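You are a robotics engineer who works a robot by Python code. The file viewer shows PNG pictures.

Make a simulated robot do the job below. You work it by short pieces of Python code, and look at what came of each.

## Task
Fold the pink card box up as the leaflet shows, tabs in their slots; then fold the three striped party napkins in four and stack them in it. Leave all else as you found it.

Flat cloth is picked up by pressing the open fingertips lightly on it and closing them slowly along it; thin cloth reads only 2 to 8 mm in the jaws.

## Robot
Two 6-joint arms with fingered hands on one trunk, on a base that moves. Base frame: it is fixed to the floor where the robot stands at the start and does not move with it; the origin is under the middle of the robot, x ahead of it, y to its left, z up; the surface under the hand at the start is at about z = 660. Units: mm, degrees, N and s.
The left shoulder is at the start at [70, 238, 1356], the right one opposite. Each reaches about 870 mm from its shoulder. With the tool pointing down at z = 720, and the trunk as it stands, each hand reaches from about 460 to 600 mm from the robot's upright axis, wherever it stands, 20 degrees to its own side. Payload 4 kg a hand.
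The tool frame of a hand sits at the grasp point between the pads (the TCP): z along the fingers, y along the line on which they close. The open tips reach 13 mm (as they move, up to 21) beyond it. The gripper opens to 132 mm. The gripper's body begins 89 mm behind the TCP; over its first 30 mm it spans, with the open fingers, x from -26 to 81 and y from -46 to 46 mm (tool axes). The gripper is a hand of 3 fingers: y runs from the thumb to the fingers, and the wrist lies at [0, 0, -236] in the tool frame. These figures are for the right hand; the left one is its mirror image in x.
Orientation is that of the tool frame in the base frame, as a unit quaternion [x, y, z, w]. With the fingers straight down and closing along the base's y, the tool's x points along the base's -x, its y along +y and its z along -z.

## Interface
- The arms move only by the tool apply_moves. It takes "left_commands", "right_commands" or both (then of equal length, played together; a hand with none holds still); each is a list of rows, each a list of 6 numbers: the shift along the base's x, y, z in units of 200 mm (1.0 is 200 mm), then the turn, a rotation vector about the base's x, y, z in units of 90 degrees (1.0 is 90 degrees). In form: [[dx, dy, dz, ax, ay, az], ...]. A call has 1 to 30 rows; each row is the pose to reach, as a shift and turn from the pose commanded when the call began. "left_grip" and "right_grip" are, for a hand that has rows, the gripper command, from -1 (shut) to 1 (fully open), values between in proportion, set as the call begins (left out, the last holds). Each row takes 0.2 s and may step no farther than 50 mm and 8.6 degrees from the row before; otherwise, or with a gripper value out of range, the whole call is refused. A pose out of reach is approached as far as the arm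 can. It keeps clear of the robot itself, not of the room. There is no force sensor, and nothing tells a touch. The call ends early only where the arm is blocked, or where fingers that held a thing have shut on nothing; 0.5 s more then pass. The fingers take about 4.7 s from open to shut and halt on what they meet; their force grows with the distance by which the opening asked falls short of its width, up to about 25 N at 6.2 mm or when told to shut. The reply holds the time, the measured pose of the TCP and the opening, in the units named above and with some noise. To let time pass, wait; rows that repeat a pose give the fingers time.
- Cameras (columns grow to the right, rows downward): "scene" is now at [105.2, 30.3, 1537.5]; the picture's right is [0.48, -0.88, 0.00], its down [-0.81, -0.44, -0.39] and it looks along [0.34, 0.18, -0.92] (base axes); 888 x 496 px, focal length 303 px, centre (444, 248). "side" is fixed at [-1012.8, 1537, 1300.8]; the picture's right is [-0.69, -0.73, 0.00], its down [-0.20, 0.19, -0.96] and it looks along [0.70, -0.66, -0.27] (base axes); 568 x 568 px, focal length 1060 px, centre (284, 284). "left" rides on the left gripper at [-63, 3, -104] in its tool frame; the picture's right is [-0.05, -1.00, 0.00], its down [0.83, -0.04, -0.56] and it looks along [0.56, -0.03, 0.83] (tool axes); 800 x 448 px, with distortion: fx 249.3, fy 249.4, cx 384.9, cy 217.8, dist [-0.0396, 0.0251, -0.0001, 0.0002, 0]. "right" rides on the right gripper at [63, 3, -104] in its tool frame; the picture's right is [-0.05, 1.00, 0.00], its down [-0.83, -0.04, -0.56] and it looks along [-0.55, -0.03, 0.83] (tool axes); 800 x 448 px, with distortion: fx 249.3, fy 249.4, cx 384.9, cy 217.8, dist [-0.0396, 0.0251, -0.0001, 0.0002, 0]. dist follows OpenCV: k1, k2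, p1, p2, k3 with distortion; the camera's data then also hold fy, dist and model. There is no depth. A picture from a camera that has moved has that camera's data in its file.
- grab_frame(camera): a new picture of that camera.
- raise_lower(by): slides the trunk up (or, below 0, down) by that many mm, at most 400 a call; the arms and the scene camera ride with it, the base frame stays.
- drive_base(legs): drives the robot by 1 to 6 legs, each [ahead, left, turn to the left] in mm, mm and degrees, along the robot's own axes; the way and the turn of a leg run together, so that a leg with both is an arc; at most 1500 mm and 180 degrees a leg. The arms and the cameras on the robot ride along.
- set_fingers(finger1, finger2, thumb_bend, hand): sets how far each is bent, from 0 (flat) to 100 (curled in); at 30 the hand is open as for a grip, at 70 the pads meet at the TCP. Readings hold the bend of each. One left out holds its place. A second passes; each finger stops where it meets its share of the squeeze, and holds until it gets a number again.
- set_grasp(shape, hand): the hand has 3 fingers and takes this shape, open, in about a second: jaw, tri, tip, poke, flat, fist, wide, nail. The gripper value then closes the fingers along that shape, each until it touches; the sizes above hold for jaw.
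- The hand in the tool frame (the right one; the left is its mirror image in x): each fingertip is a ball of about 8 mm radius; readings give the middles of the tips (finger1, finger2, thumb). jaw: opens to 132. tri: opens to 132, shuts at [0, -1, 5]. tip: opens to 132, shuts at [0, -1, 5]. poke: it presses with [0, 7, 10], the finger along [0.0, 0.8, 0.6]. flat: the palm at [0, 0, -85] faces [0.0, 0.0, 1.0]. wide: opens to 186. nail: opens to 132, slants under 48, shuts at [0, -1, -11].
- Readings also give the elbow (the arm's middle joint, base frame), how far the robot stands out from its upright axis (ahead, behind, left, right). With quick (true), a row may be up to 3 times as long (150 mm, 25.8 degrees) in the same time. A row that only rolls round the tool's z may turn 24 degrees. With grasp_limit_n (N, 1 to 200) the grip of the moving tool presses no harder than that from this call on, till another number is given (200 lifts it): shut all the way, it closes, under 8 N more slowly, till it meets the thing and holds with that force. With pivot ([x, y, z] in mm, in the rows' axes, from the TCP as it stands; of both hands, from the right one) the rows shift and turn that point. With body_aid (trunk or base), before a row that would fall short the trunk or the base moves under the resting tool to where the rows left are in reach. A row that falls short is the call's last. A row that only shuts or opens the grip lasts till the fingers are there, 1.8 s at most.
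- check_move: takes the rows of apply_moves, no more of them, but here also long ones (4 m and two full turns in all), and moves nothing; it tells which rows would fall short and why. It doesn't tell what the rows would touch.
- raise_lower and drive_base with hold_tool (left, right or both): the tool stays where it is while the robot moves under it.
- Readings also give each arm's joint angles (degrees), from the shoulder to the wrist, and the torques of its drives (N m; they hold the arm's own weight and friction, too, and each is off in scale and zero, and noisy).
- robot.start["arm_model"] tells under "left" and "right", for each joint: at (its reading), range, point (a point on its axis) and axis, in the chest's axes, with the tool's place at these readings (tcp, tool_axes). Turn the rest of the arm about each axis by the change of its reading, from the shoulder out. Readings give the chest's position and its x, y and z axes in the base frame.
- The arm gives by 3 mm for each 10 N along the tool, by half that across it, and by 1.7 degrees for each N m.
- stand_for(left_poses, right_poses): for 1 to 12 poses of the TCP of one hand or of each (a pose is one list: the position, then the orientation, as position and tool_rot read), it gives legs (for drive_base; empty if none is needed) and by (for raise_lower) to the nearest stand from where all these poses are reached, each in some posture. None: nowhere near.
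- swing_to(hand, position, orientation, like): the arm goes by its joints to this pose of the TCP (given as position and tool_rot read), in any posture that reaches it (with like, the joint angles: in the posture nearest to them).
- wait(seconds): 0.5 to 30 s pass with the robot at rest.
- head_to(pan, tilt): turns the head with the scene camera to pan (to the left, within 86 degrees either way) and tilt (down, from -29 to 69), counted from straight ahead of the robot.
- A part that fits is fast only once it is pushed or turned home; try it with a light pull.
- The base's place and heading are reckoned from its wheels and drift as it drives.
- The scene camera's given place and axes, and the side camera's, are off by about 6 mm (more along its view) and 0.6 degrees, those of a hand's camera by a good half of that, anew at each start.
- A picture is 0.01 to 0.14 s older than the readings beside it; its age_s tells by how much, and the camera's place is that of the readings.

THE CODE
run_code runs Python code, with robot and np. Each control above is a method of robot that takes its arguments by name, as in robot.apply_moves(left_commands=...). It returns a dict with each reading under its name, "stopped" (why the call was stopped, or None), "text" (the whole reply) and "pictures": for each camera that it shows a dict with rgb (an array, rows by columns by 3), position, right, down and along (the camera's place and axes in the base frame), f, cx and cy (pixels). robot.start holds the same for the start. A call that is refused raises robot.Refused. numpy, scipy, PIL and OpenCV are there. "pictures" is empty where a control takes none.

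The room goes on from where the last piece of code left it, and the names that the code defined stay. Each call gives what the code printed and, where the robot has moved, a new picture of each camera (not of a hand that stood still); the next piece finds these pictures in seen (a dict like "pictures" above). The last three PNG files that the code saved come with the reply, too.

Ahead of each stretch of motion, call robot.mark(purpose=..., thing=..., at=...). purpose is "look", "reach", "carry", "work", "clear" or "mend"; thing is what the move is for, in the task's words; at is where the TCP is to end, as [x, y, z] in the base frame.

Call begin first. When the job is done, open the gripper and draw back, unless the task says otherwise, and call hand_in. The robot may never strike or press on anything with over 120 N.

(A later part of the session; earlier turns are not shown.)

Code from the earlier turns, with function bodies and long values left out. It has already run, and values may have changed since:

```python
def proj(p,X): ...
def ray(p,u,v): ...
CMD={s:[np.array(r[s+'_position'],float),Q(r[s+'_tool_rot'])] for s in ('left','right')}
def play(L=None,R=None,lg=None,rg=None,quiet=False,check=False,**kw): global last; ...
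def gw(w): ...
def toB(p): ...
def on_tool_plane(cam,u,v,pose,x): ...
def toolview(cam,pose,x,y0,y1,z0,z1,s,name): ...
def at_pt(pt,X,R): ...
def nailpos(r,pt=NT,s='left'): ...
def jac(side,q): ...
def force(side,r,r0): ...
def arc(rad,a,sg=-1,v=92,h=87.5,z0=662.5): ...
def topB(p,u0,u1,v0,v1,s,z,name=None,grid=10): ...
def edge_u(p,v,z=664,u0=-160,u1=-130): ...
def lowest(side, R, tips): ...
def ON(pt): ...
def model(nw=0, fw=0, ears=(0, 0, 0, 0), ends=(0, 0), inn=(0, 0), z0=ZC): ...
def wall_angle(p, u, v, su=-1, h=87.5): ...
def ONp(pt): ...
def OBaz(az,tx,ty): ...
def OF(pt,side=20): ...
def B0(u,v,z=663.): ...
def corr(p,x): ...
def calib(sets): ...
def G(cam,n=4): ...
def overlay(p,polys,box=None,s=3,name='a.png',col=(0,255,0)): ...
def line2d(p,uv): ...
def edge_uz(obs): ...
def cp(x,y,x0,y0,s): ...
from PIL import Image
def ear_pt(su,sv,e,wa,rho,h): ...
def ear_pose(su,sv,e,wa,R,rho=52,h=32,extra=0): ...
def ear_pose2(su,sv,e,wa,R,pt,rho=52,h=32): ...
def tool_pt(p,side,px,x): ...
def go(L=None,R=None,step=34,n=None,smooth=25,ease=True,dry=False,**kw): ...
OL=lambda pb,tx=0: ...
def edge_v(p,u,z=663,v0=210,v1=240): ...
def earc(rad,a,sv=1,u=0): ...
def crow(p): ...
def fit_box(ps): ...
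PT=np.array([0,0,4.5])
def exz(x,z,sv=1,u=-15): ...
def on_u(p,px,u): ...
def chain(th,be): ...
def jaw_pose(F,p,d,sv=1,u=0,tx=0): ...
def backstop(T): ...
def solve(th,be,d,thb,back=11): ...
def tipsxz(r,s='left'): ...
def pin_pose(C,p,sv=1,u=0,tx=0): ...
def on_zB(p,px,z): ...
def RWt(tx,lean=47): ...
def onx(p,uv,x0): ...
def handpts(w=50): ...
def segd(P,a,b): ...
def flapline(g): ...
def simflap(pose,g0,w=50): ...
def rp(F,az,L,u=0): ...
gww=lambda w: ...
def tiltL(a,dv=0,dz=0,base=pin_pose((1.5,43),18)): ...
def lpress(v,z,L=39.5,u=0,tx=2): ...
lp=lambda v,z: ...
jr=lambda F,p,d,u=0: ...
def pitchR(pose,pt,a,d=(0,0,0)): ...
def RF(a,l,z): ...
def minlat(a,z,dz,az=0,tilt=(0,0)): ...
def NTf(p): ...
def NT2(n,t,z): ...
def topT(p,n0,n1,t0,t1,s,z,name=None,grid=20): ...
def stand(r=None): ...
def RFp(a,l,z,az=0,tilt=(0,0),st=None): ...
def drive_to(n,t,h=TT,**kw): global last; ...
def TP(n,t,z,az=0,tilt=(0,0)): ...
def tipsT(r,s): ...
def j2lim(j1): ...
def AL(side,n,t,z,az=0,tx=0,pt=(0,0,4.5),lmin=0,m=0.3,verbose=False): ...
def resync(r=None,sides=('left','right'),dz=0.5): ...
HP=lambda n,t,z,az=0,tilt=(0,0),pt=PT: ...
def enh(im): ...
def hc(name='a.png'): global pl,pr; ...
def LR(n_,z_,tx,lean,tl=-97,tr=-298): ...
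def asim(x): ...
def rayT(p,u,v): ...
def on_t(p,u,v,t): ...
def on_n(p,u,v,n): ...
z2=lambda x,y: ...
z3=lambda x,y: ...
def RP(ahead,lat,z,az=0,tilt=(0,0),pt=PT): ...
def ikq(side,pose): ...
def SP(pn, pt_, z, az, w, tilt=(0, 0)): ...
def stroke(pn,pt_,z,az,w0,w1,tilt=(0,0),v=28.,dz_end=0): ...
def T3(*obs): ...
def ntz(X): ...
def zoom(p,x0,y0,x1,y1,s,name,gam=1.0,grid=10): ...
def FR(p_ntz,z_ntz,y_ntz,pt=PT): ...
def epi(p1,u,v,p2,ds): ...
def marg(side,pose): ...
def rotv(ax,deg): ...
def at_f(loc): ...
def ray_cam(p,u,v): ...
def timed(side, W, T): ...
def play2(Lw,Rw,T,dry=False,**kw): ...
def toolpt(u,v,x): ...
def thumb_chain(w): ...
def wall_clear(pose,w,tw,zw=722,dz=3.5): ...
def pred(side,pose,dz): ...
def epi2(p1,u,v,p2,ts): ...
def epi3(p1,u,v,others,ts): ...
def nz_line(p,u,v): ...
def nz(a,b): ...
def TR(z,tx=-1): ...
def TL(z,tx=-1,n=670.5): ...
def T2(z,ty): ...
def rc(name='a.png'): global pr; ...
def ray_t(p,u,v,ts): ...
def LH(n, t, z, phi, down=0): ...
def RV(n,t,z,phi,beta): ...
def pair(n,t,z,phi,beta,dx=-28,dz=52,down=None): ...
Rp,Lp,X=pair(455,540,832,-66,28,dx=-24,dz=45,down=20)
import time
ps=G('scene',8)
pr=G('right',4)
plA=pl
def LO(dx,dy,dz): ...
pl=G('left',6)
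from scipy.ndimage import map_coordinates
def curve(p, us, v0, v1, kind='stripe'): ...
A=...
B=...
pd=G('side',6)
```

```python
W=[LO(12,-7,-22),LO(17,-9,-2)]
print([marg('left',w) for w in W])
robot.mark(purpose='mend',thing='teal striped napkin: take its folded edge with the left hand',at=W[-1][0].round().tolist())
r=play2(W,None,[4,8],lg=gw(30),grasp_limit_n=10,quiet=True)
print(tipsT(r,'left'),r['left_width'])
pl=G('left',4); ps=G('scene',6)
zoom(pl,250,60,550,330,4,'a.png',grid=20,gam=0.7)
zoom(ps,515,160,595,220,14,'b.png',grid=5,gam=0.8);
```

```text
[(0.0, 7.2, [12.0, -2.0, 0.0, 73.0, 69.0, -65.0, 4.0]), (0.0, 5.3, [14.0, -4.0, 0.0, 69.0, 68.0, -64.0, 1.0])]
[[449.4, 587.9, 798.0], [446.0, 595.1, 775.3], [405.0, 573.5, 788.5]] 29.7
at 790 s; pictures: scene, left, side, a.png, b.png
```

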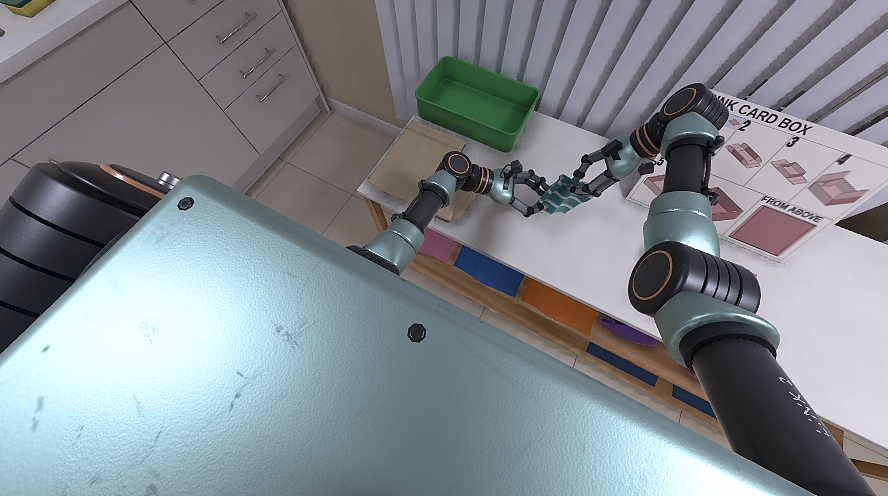

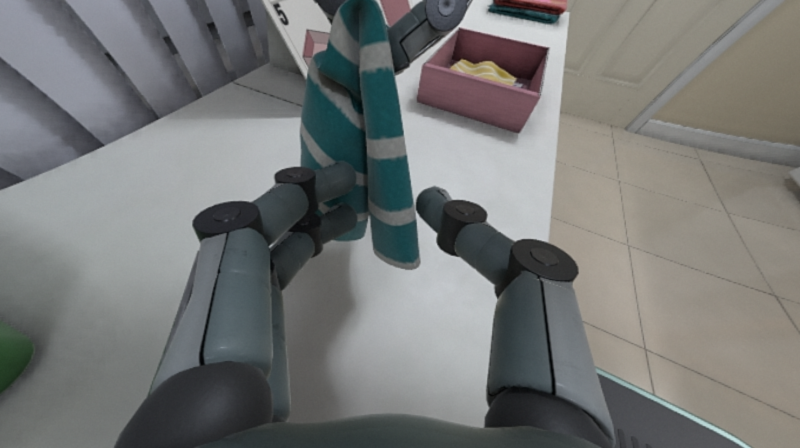

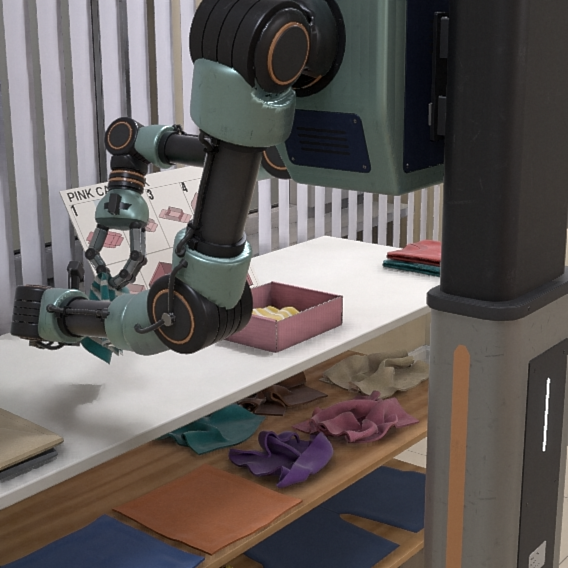

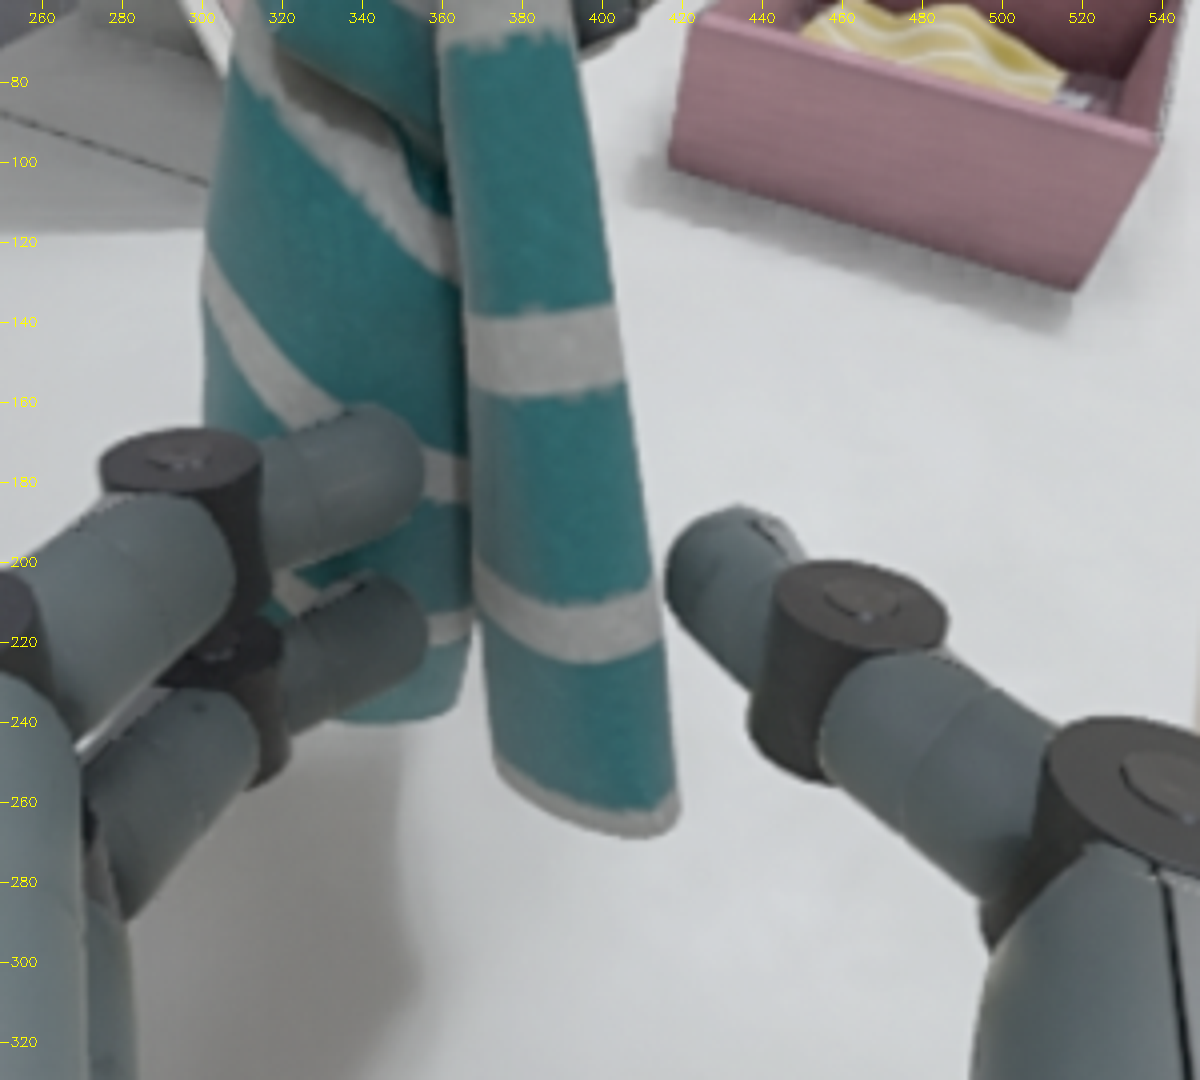

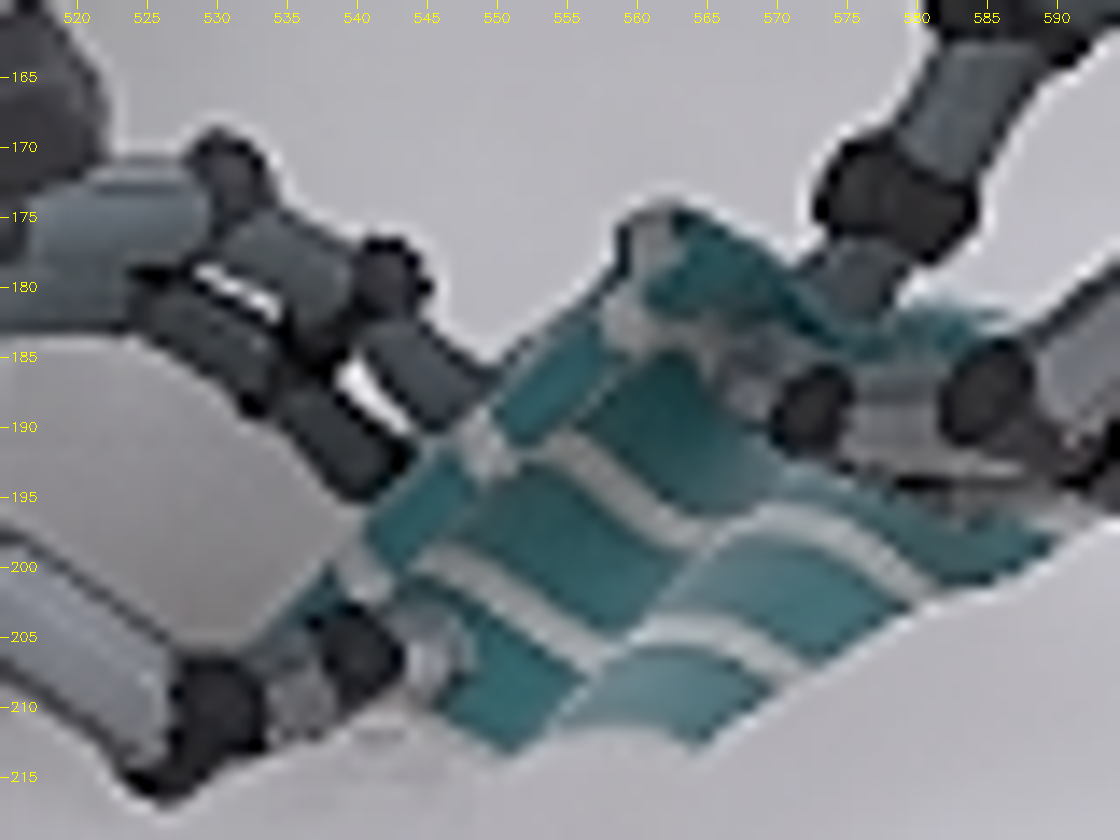

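```python
def both(s,n1=447,t1=592,z1=868,b1=50,rot=42,phi=-66):
    n,t,z=np.array([455,540,832.])*(1-s)+s*np.array([n1,t1,z1])
    a=np.radians(phi); u=np.array([np.cos(a),np.sin(a),0]); y=np.array([-np.sin(a),np.cos(a),0])
    c=np.array([455,540,832.]); l0=ntz(LO(17,-9,-2)[0]+Lp[1]@PT)-c
    ru,ry,rz=l0@u,l0@y,l0[2]; R_=np.hypot(ru,rz)-4*s; an=np.arctan2(-rz,-ru)-np.radians(rot*s)
    X=np.array([n,t,z])-R_*np.cos(an)*u+ry*y-np.array([0,0,R_*np.sin(an)])
    return LH(*X,phi,20+rot*s),RV(n,t,z,phi,28+(b1-28)*s)
for s in (0,.33,.67,1):
    a,b=both(s); print(ntz(a[0]),marg('left',a),marg('right',b))
```

```text
[424.7 586.  789.7] (0.0, 5.3, [14.0, -4.0, 0.0, 69.0, 68.0, -64.0, 1.0]) (0.0, 7.5, [51.0, -9.0, 0.0, 39.0, 21.0, -98.0, 165.0])
[419.  609.9 816.5] (0.0, 4.6, [13.0, -4.0, 0.0, 84.0, 48.0, -74.0, 20.0]) (0.0, 8.5, [54.0, -8.0, 0.0, 33.0, 29.0, -98.0, 165.0])
[414.9 630.8 845.1] (0.0, 1.8, [17.0, -7.0, 0.0, 92.0, 30.0, -89.0, 30.0]) (0.0, 9.3, [59.0, -8.0, 0.0, 23.0, 37.0, -95.0, 162.0])
[412.5 647.4 872.9] (0.0, -2.1, [23.0, -12.0, 0.0, 93.0, 14.0, -103.0, 32.0]) (4.1, 9.8, [64.0, -7.0, 0.0, 11.0, 44.0, -92.0, 158.0])
at 790 s; pictures: none, as the robot has not moved
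```

```python
res=[]
for n1 in (420,435):
  for t1 in (610,635):
    for z1 in (860,890):
      for b1 in (50,60):
        for phi in (-66,):
          a,b=both(1,n1,t1,z1,b1,40,phi); A_=marg('left',a); B_=marg('right',b)
          print(n1,t1,z1,b1,A_,B_)
```

```text
420 610 860 50 (0.0, 0.4, [17.0, -9.0, 0.0, 100.0, 19.0, -103.0, 32.0]) (0.0, 7.3, [50.0, -9.0, 0.0, 35.0, 42.0, -100.0, 166.0])
420 610 860 60 (0.0, 0.4, [17.0, -9.0, 0.0, 100.0, 19.0, -103.0, 32.0]) (3.9, 10.1, [60.0, -7.0, 0.0, 11.0, 53.0, -94.0, 155.0])
420 610 890 50 (0.0, 0.3, [19.0, -9.0, 0.0, 103.0, 19.0, -107.0, 34.0]) (0.0, 6.9, [49.0, -10.0, 0.0, 43.0, 43.0, -104.0, 171.0])
420 610 890 60 (0.0, 0.3, [19.0, -9.0, 0.0, 103.0, 19.0, -107.0, 34.0]) (0.0, 9.7, [54.0, -7.0, 0.0, 27.0, 53.0, -101.0, 164.0])
420 635 860 50 (0.0, 5.3, [17.0, -4.0, 0.0, 101.0, 24.0, -103.0, 33.0]) (0.0, 5.1, [52.0, -12.0, 0.0, 31.0, 41.0, -96.0, 166.0])
420 635 860 60 (0.0, 5.3, [17.0, -4.0, 0.0, 101.0, 24.0, -103.0, 33.0]) (6.7, 7.9, [60.0, -9.0, 0.0, 11.0, 52.0, -92.0, 157.0])
420 635 890 50 (0.0, 5.4, [19.0, -4.0, 0.0, 103.0, 24.0, -107.0, 35.0]) (0.0, 4.5, [51.0, -12.0, 0.0, 40.0, 41.0, -102.0, 171.0])
420 635 890 60 (0.0, 5.4, [19.0, -4.0, 0.0, 103.0, 24.0, -107.0, 35.0]) (0.0, 7.5, [57.0, -9.0, 0.0, 22.0, 52.0, -97.0, 163.0])
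435 610 860 50 (0.0, 1.3, [19.0, -8.0, 0.0, 97.0, 19.0, -102.0, 32.0]) (0.0, 8.0, [61.0, -9.0, 0.0, 15.0, 43.0, -92.0, 160.0])
435 610 860 60 (0.0, 1.3, [19.0, -8.0, 0.0, 97.0, 19.0, -102.0, 32.0]) (14.6, 10.2, [61.0, -7.0, 0.0, 11.0, 53.0, -93.0, 156.0])
435 610 890 50 (0.0, 1.2, [22.0, -9.0, 0.0, 99.0, 19.0, -106.0, 34.0]) (0.0, 7.5, [55.0, -9.0, 0.0, 32.0, 43.0, -100.0, 168.0])
435 610 890 60 (0.0, 1.2, [22.0, -9.0, 0.0, 99.0, 19.0, -106.0, 34.0]) (5.5, 10.2, [63.0, -7.0, 0.0, 11.0, 53.0, -95.0, 158.0])
435 635 860 50 (0.0, 5.9, [19.0, -4.0, 0.0, 97.0, 24.0, -102.0, 33.0]) (3.0, 5.8, [63.0, -11.0, 0.0, 11.0, 43.0, -89.0, 160.0])
435 635 860 60 (0.0, 5.9, [19.0, -4.0, 0.0, 97.0, 24.0, -102.0, 33.0]) (17.3, 8.0, [61.0, -9.0, 0.0, 11.0, 52.0, -91.0, 157.0])
435 635 890 50 (0.0, 6.0, [22.0, -4.0, 0.0, 100.0, 24.0, -106.0, 35.0]) (0.0, 5.3, [58.0, -11.0, 0.0, 27.0, 42.0, -97.0, 167.0])
435 635 890 60 (0.0, 6.0, [22.0, -4.0, 0.0, 100.0, 24.0, -106.0, 35.0]) (8.3, 7.9, [63.0, -9.0, 0.0, 11.0, 53.0, -93.0, 159.0])
at 790 s; pictures: none, as the robot has not moved
```

```python
robot.mark(purpose='mend',thing='teal striped napkin: take its folded edge with the left hand',at=CMD['left'][0].round().tolist())
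r=play(L=[CMD['left']],lg=-1,grasp_limit_n=10,quiet=True)
print(r['left_width'],r['left_fingertips'])
pa=G('left',2)
P=[both(s,420,630,872,50,40) for s in (0.25,0.5,0.75,1)]
Lw=[p[0] for p in P]; Rw=[p[1] for p in P]
for a,b in P: print(marg('left',a)[:2],marg('right',b))
play2(Lw,Rw,[3,5,7,10],dry=True)
zoom(pa,250,60,550,330,4,'a.png',grid=20,gam=0.7);
```

```text
0.0 [[-12.4, 2.8, 5.8], [11.7, 2.7, 6.2], [0.0, -7.7, 4.3]]
(0.0, 6.3) (0.0, 7.1, [51.0, -10.0, 0.0, 39.0, 26.0, -99.0, 166.0])
(0.0, 6.7) (0.0, 6.6, [51.0, -10.0, 0.0, 38.0, 32.0, -100.0, 167.0])
(0.0, 5.9) (0.0, 6.0, [51.0, -11.0, 0.0, 37.0, 37.0, -100.0, 168.0])
(0.0, 4.3) (0.0, 5.3, [51.0, -11.0, 0.0, 36.0, 41.0, -99.0, 168.0])
in reach
at 794 s; pictures: scene, left, side, a.png
```

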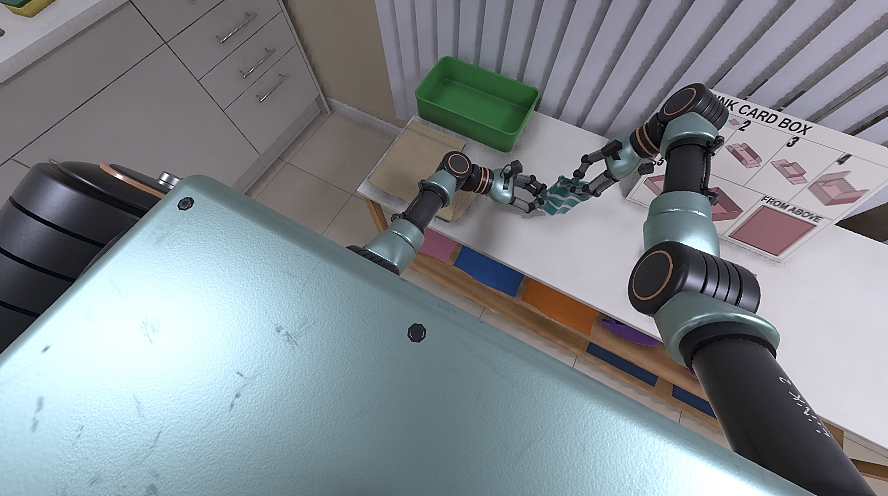

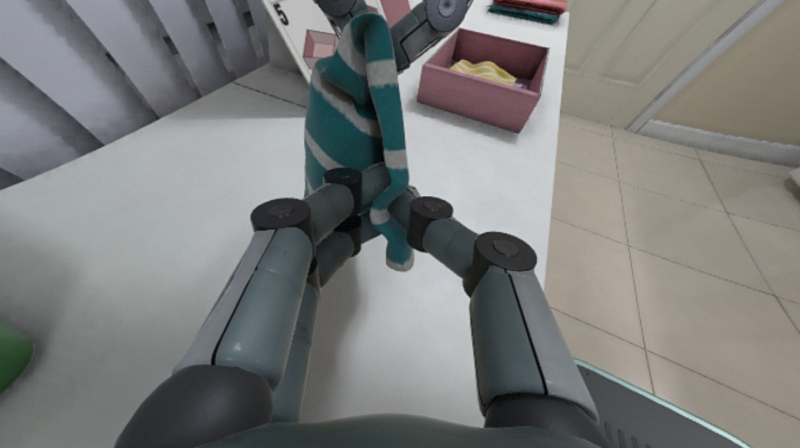

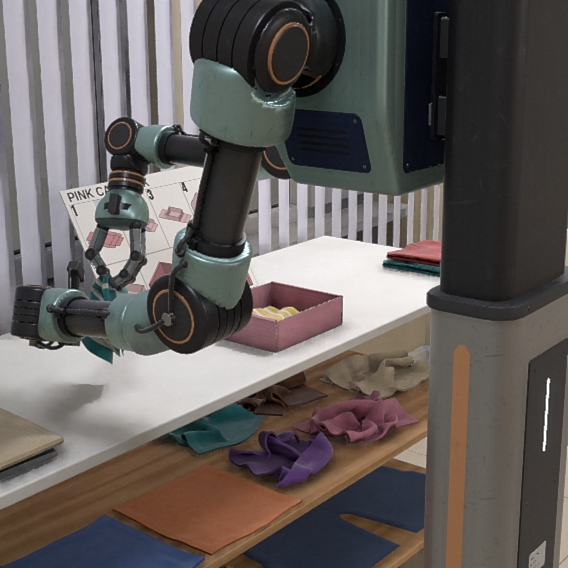

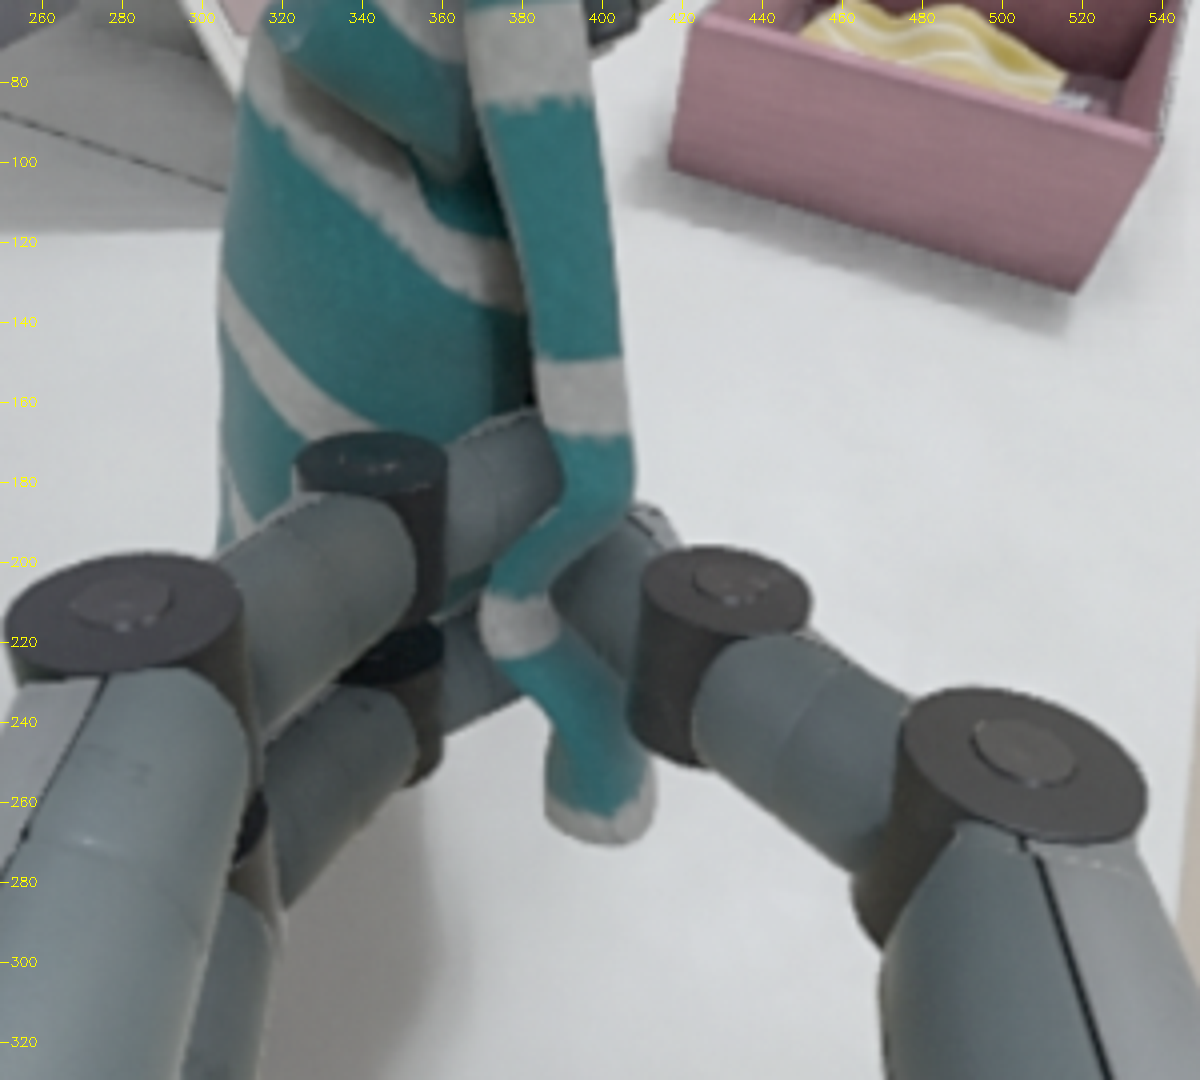

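```python
robot.mark(purpose='mend',thing='teal striped napkin: turn its folded edge up',at=Lw[-1][0].round().tolist())
r=play2(Lw,Rw,[3,5,7,10],quiet=True)
print(tipsT(r,'left'),tipsT(r,'right'),r['right_width'])
time.sleep(0.8)
def four():
    global pl,pr,ps,pd
    pl=G('left',3); pr=G('right',3); ps=G('scene',6); pd=G('side',5)
    Image.fromarray(np.vstack([pl['rgb'][0:330,100:700],pr['rgb'][0:330,100:700]])).resize((1200,1320),Image.BICUBIC).save('a.png')
    c=(CMD['left'][0]+CMD['right'][0])/2-[0,0,60]
    u,v=proj(ps,c).astype(int); zoom(ps,u-75,v-55,u+75,v+55,9,'b.png',grid=10,gam=0.8)
    u,v=proj(pd,c).astype(int); u=max(u,110); zoom(pd,u-110,v-90,u+110,v+100,6,'c.png',grid=20,gam=0.8)
four()
```

```text
[[394.0, 674.4, 874.8], [385.1, 693.0, 862.4], [379.6, 680.3, 869.9]] [[417.3, 618.0, 868.1], [411.0, 632.6, 886.1], [427.8, 629.6, 878.3]] 3.5
at 797 s; pictures: scene, right, left, side, a.png, b.png, c.png
```

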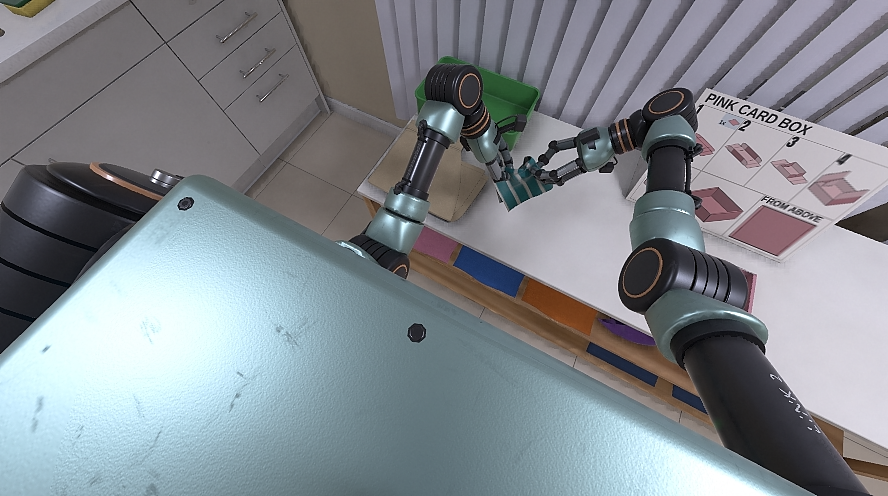

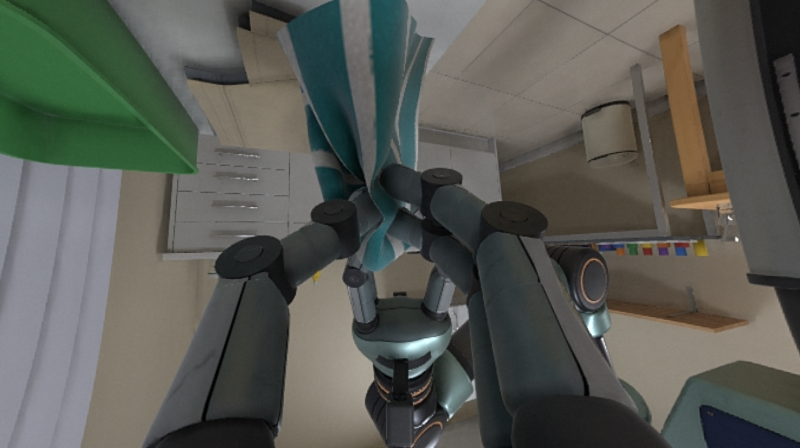

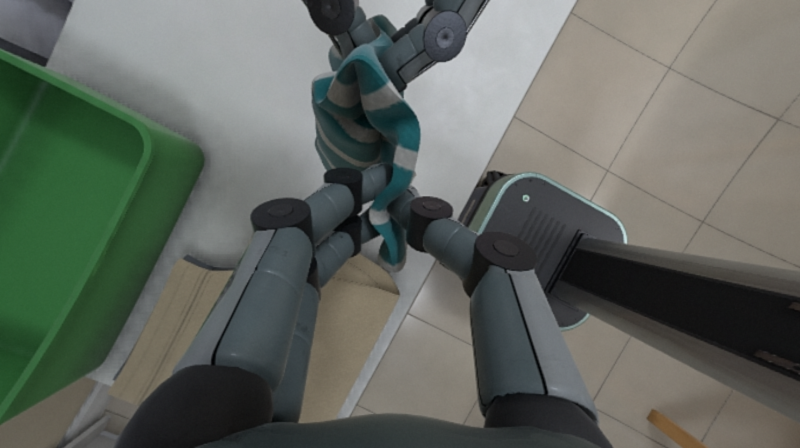

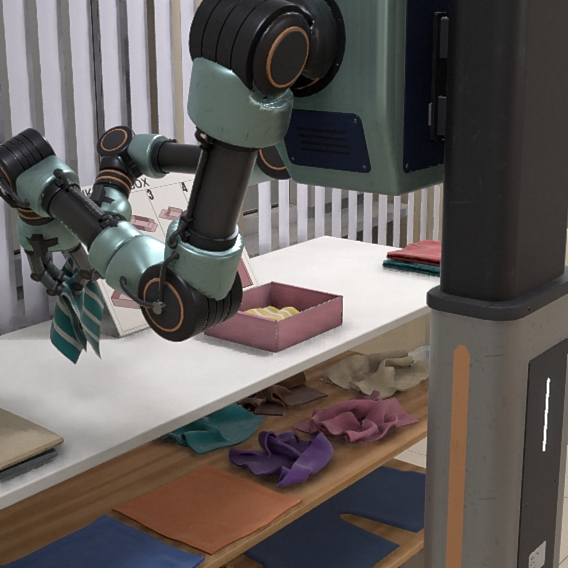

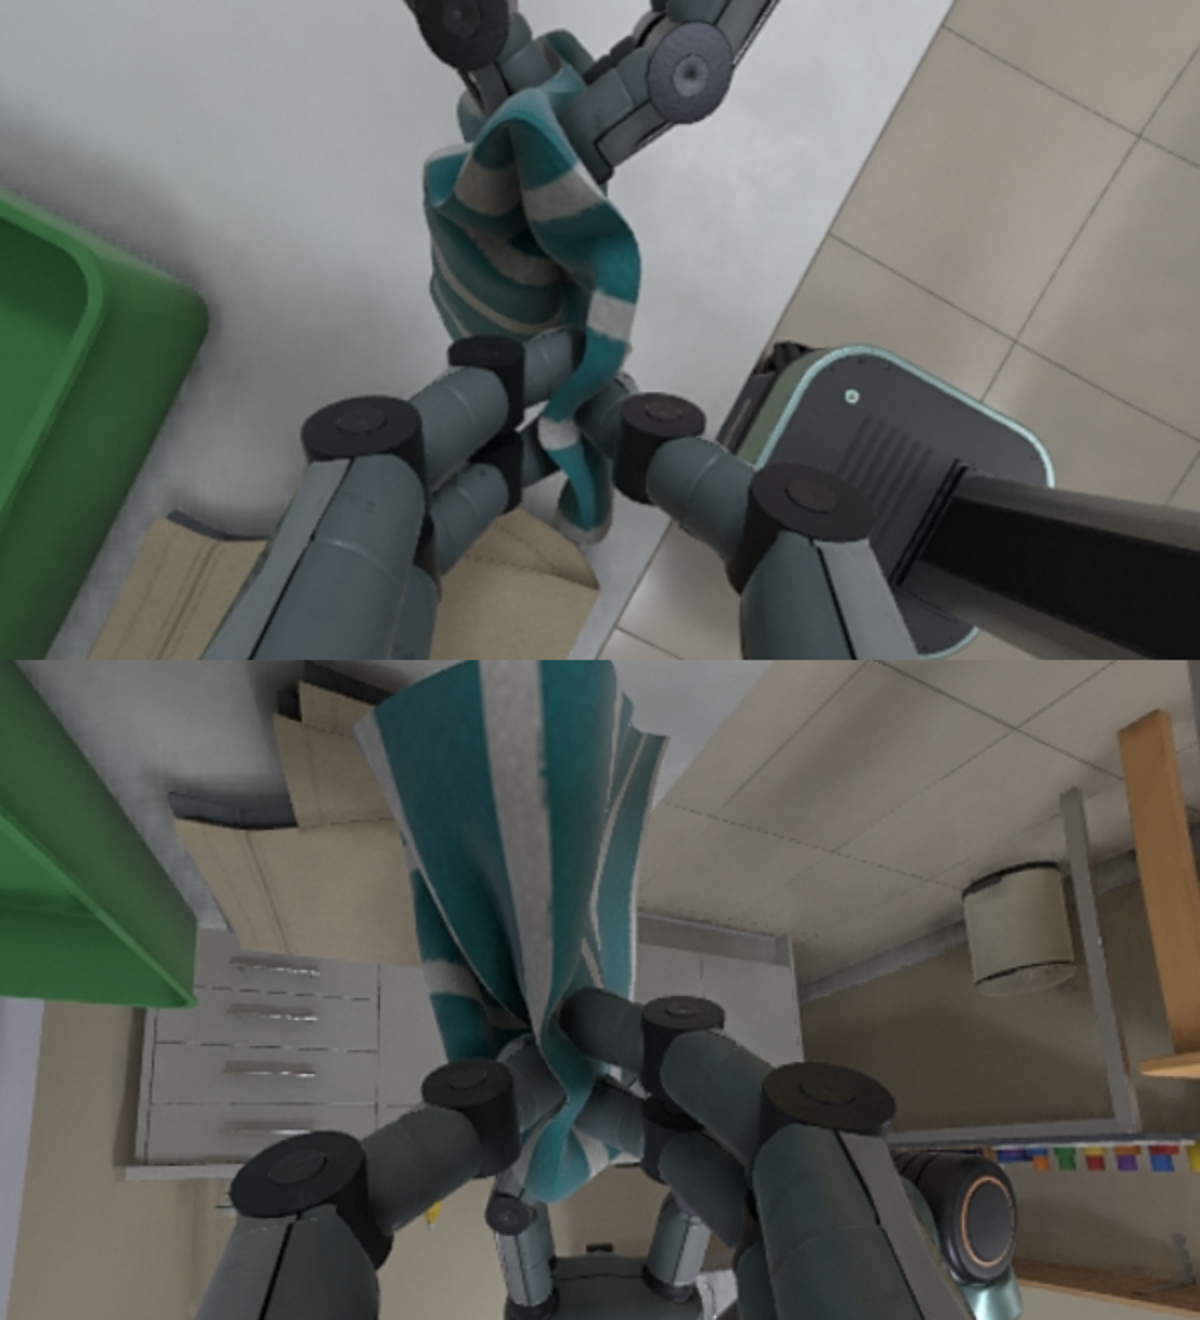

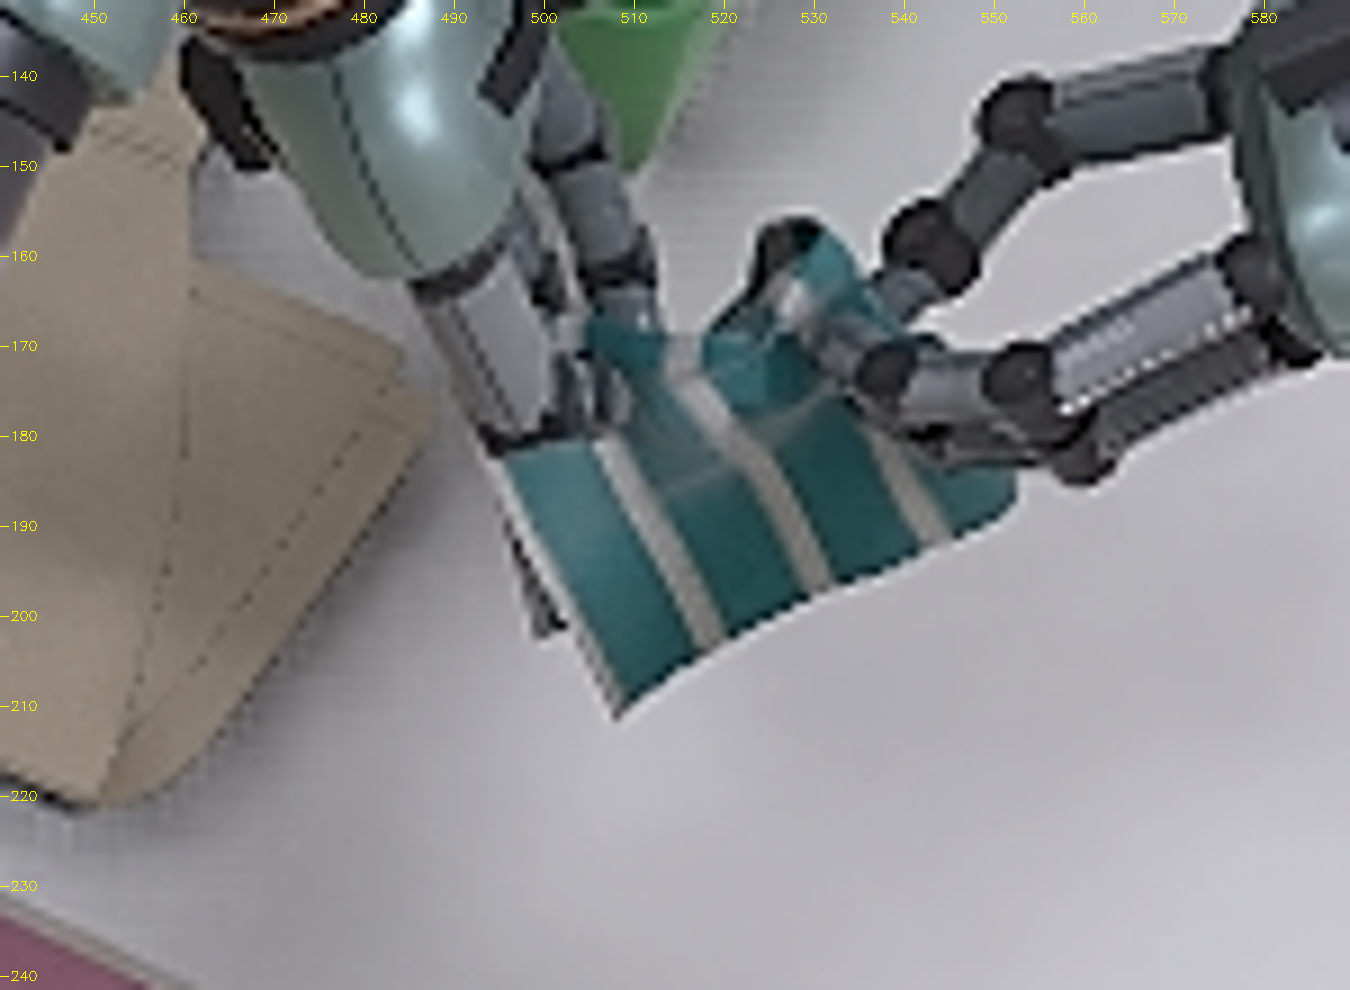

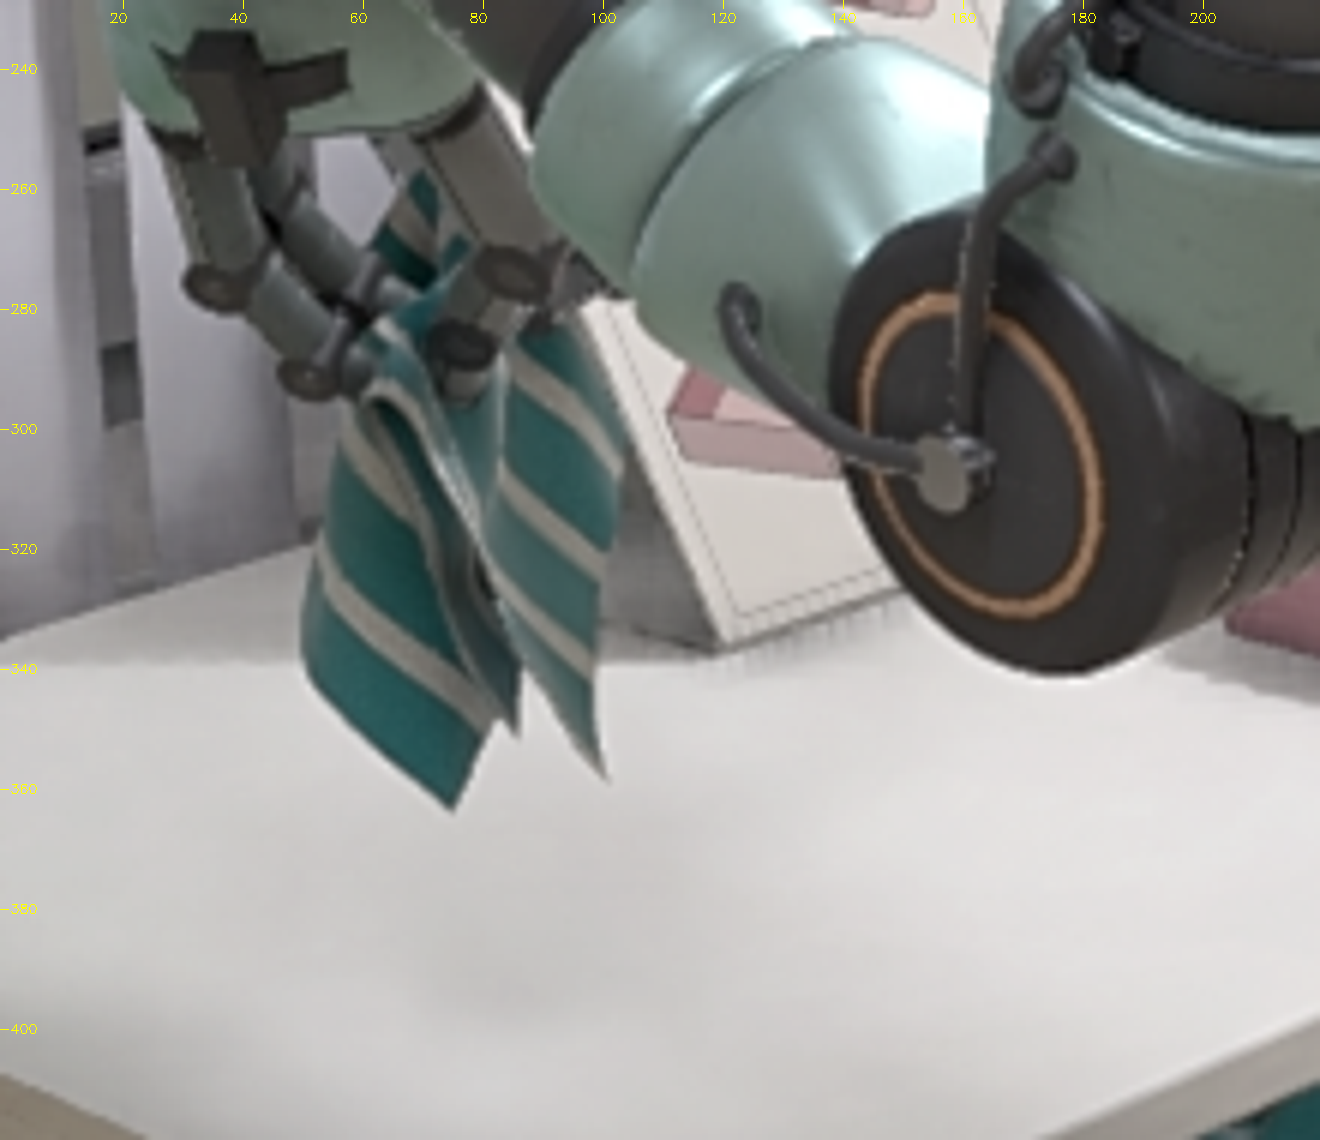

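```python
X=ntz(CMD['left'][0]+CMD['left'][1]@PT); print(X)
Lw=[CMD['left'],LH(X[0]+6,X[1]-2,X[2]+12,-66,60),LH(X[0]+18,X[1]-6,930,-66,60)]
Rw=[RV(420,629,873,-66,50),RV(428,596,890,-66,50),RV(436,548,885,-66,50)]
for a,b in zip(Lw,Rw): print(marg('left',a),marg('right',b))
play2(Lw,Rw,[4,7,11],dry=True)
robot.mark(purpose='mend',thing='teal striped napkin: let the second fold fall open',at=Rw[-1][0].round().tolist())
r=play2(Lw,Rw,[4,7,11],rg=gww(44),quiet=True)
print(tipsT(r,'left'),tipsT(r,'right'),r['right_width'])
time.sleep(1.5)
four()
```

```text
[386.3 683.5 870.7]
(0.0, 4.3, [18.0, -5.0, 0.0, 102.0, 23.0, -105.0, 34.0]) (0.0, 5.4, [51.0, -11.0, 0.0, 36.0, 42.0, -100.0, 169.0])
(0.0, 4.2, [20.0, -5.0, 0.0, 101.0, 23.0, -106.0, 34.0]) (0.0, 8.5, [51.0, -8.0, 0.0, 39.0, 44.0, -104.0, 169.0])
(0.0, 4.3, [26.0, -6.0, 0.0, 102.0, 23.0, -112.0, 37.0]) (0.0, 13.3, [53.0, -3.0, 0.0, 36.0, 46.0, -105.0, 165.0])
in reach
[[411.7, 668.8, 934.2], [402.8, 687.5, 921.8], [397.3, 674.7, 929.3]] [[411.6, 528.2, 879.9], [404.9, 542.0, 898.2], [463.8, 559.1, 890.5]] 43.5
at 801 s; pictures: scene, right, left, side, a.png, b.png, c.png
```

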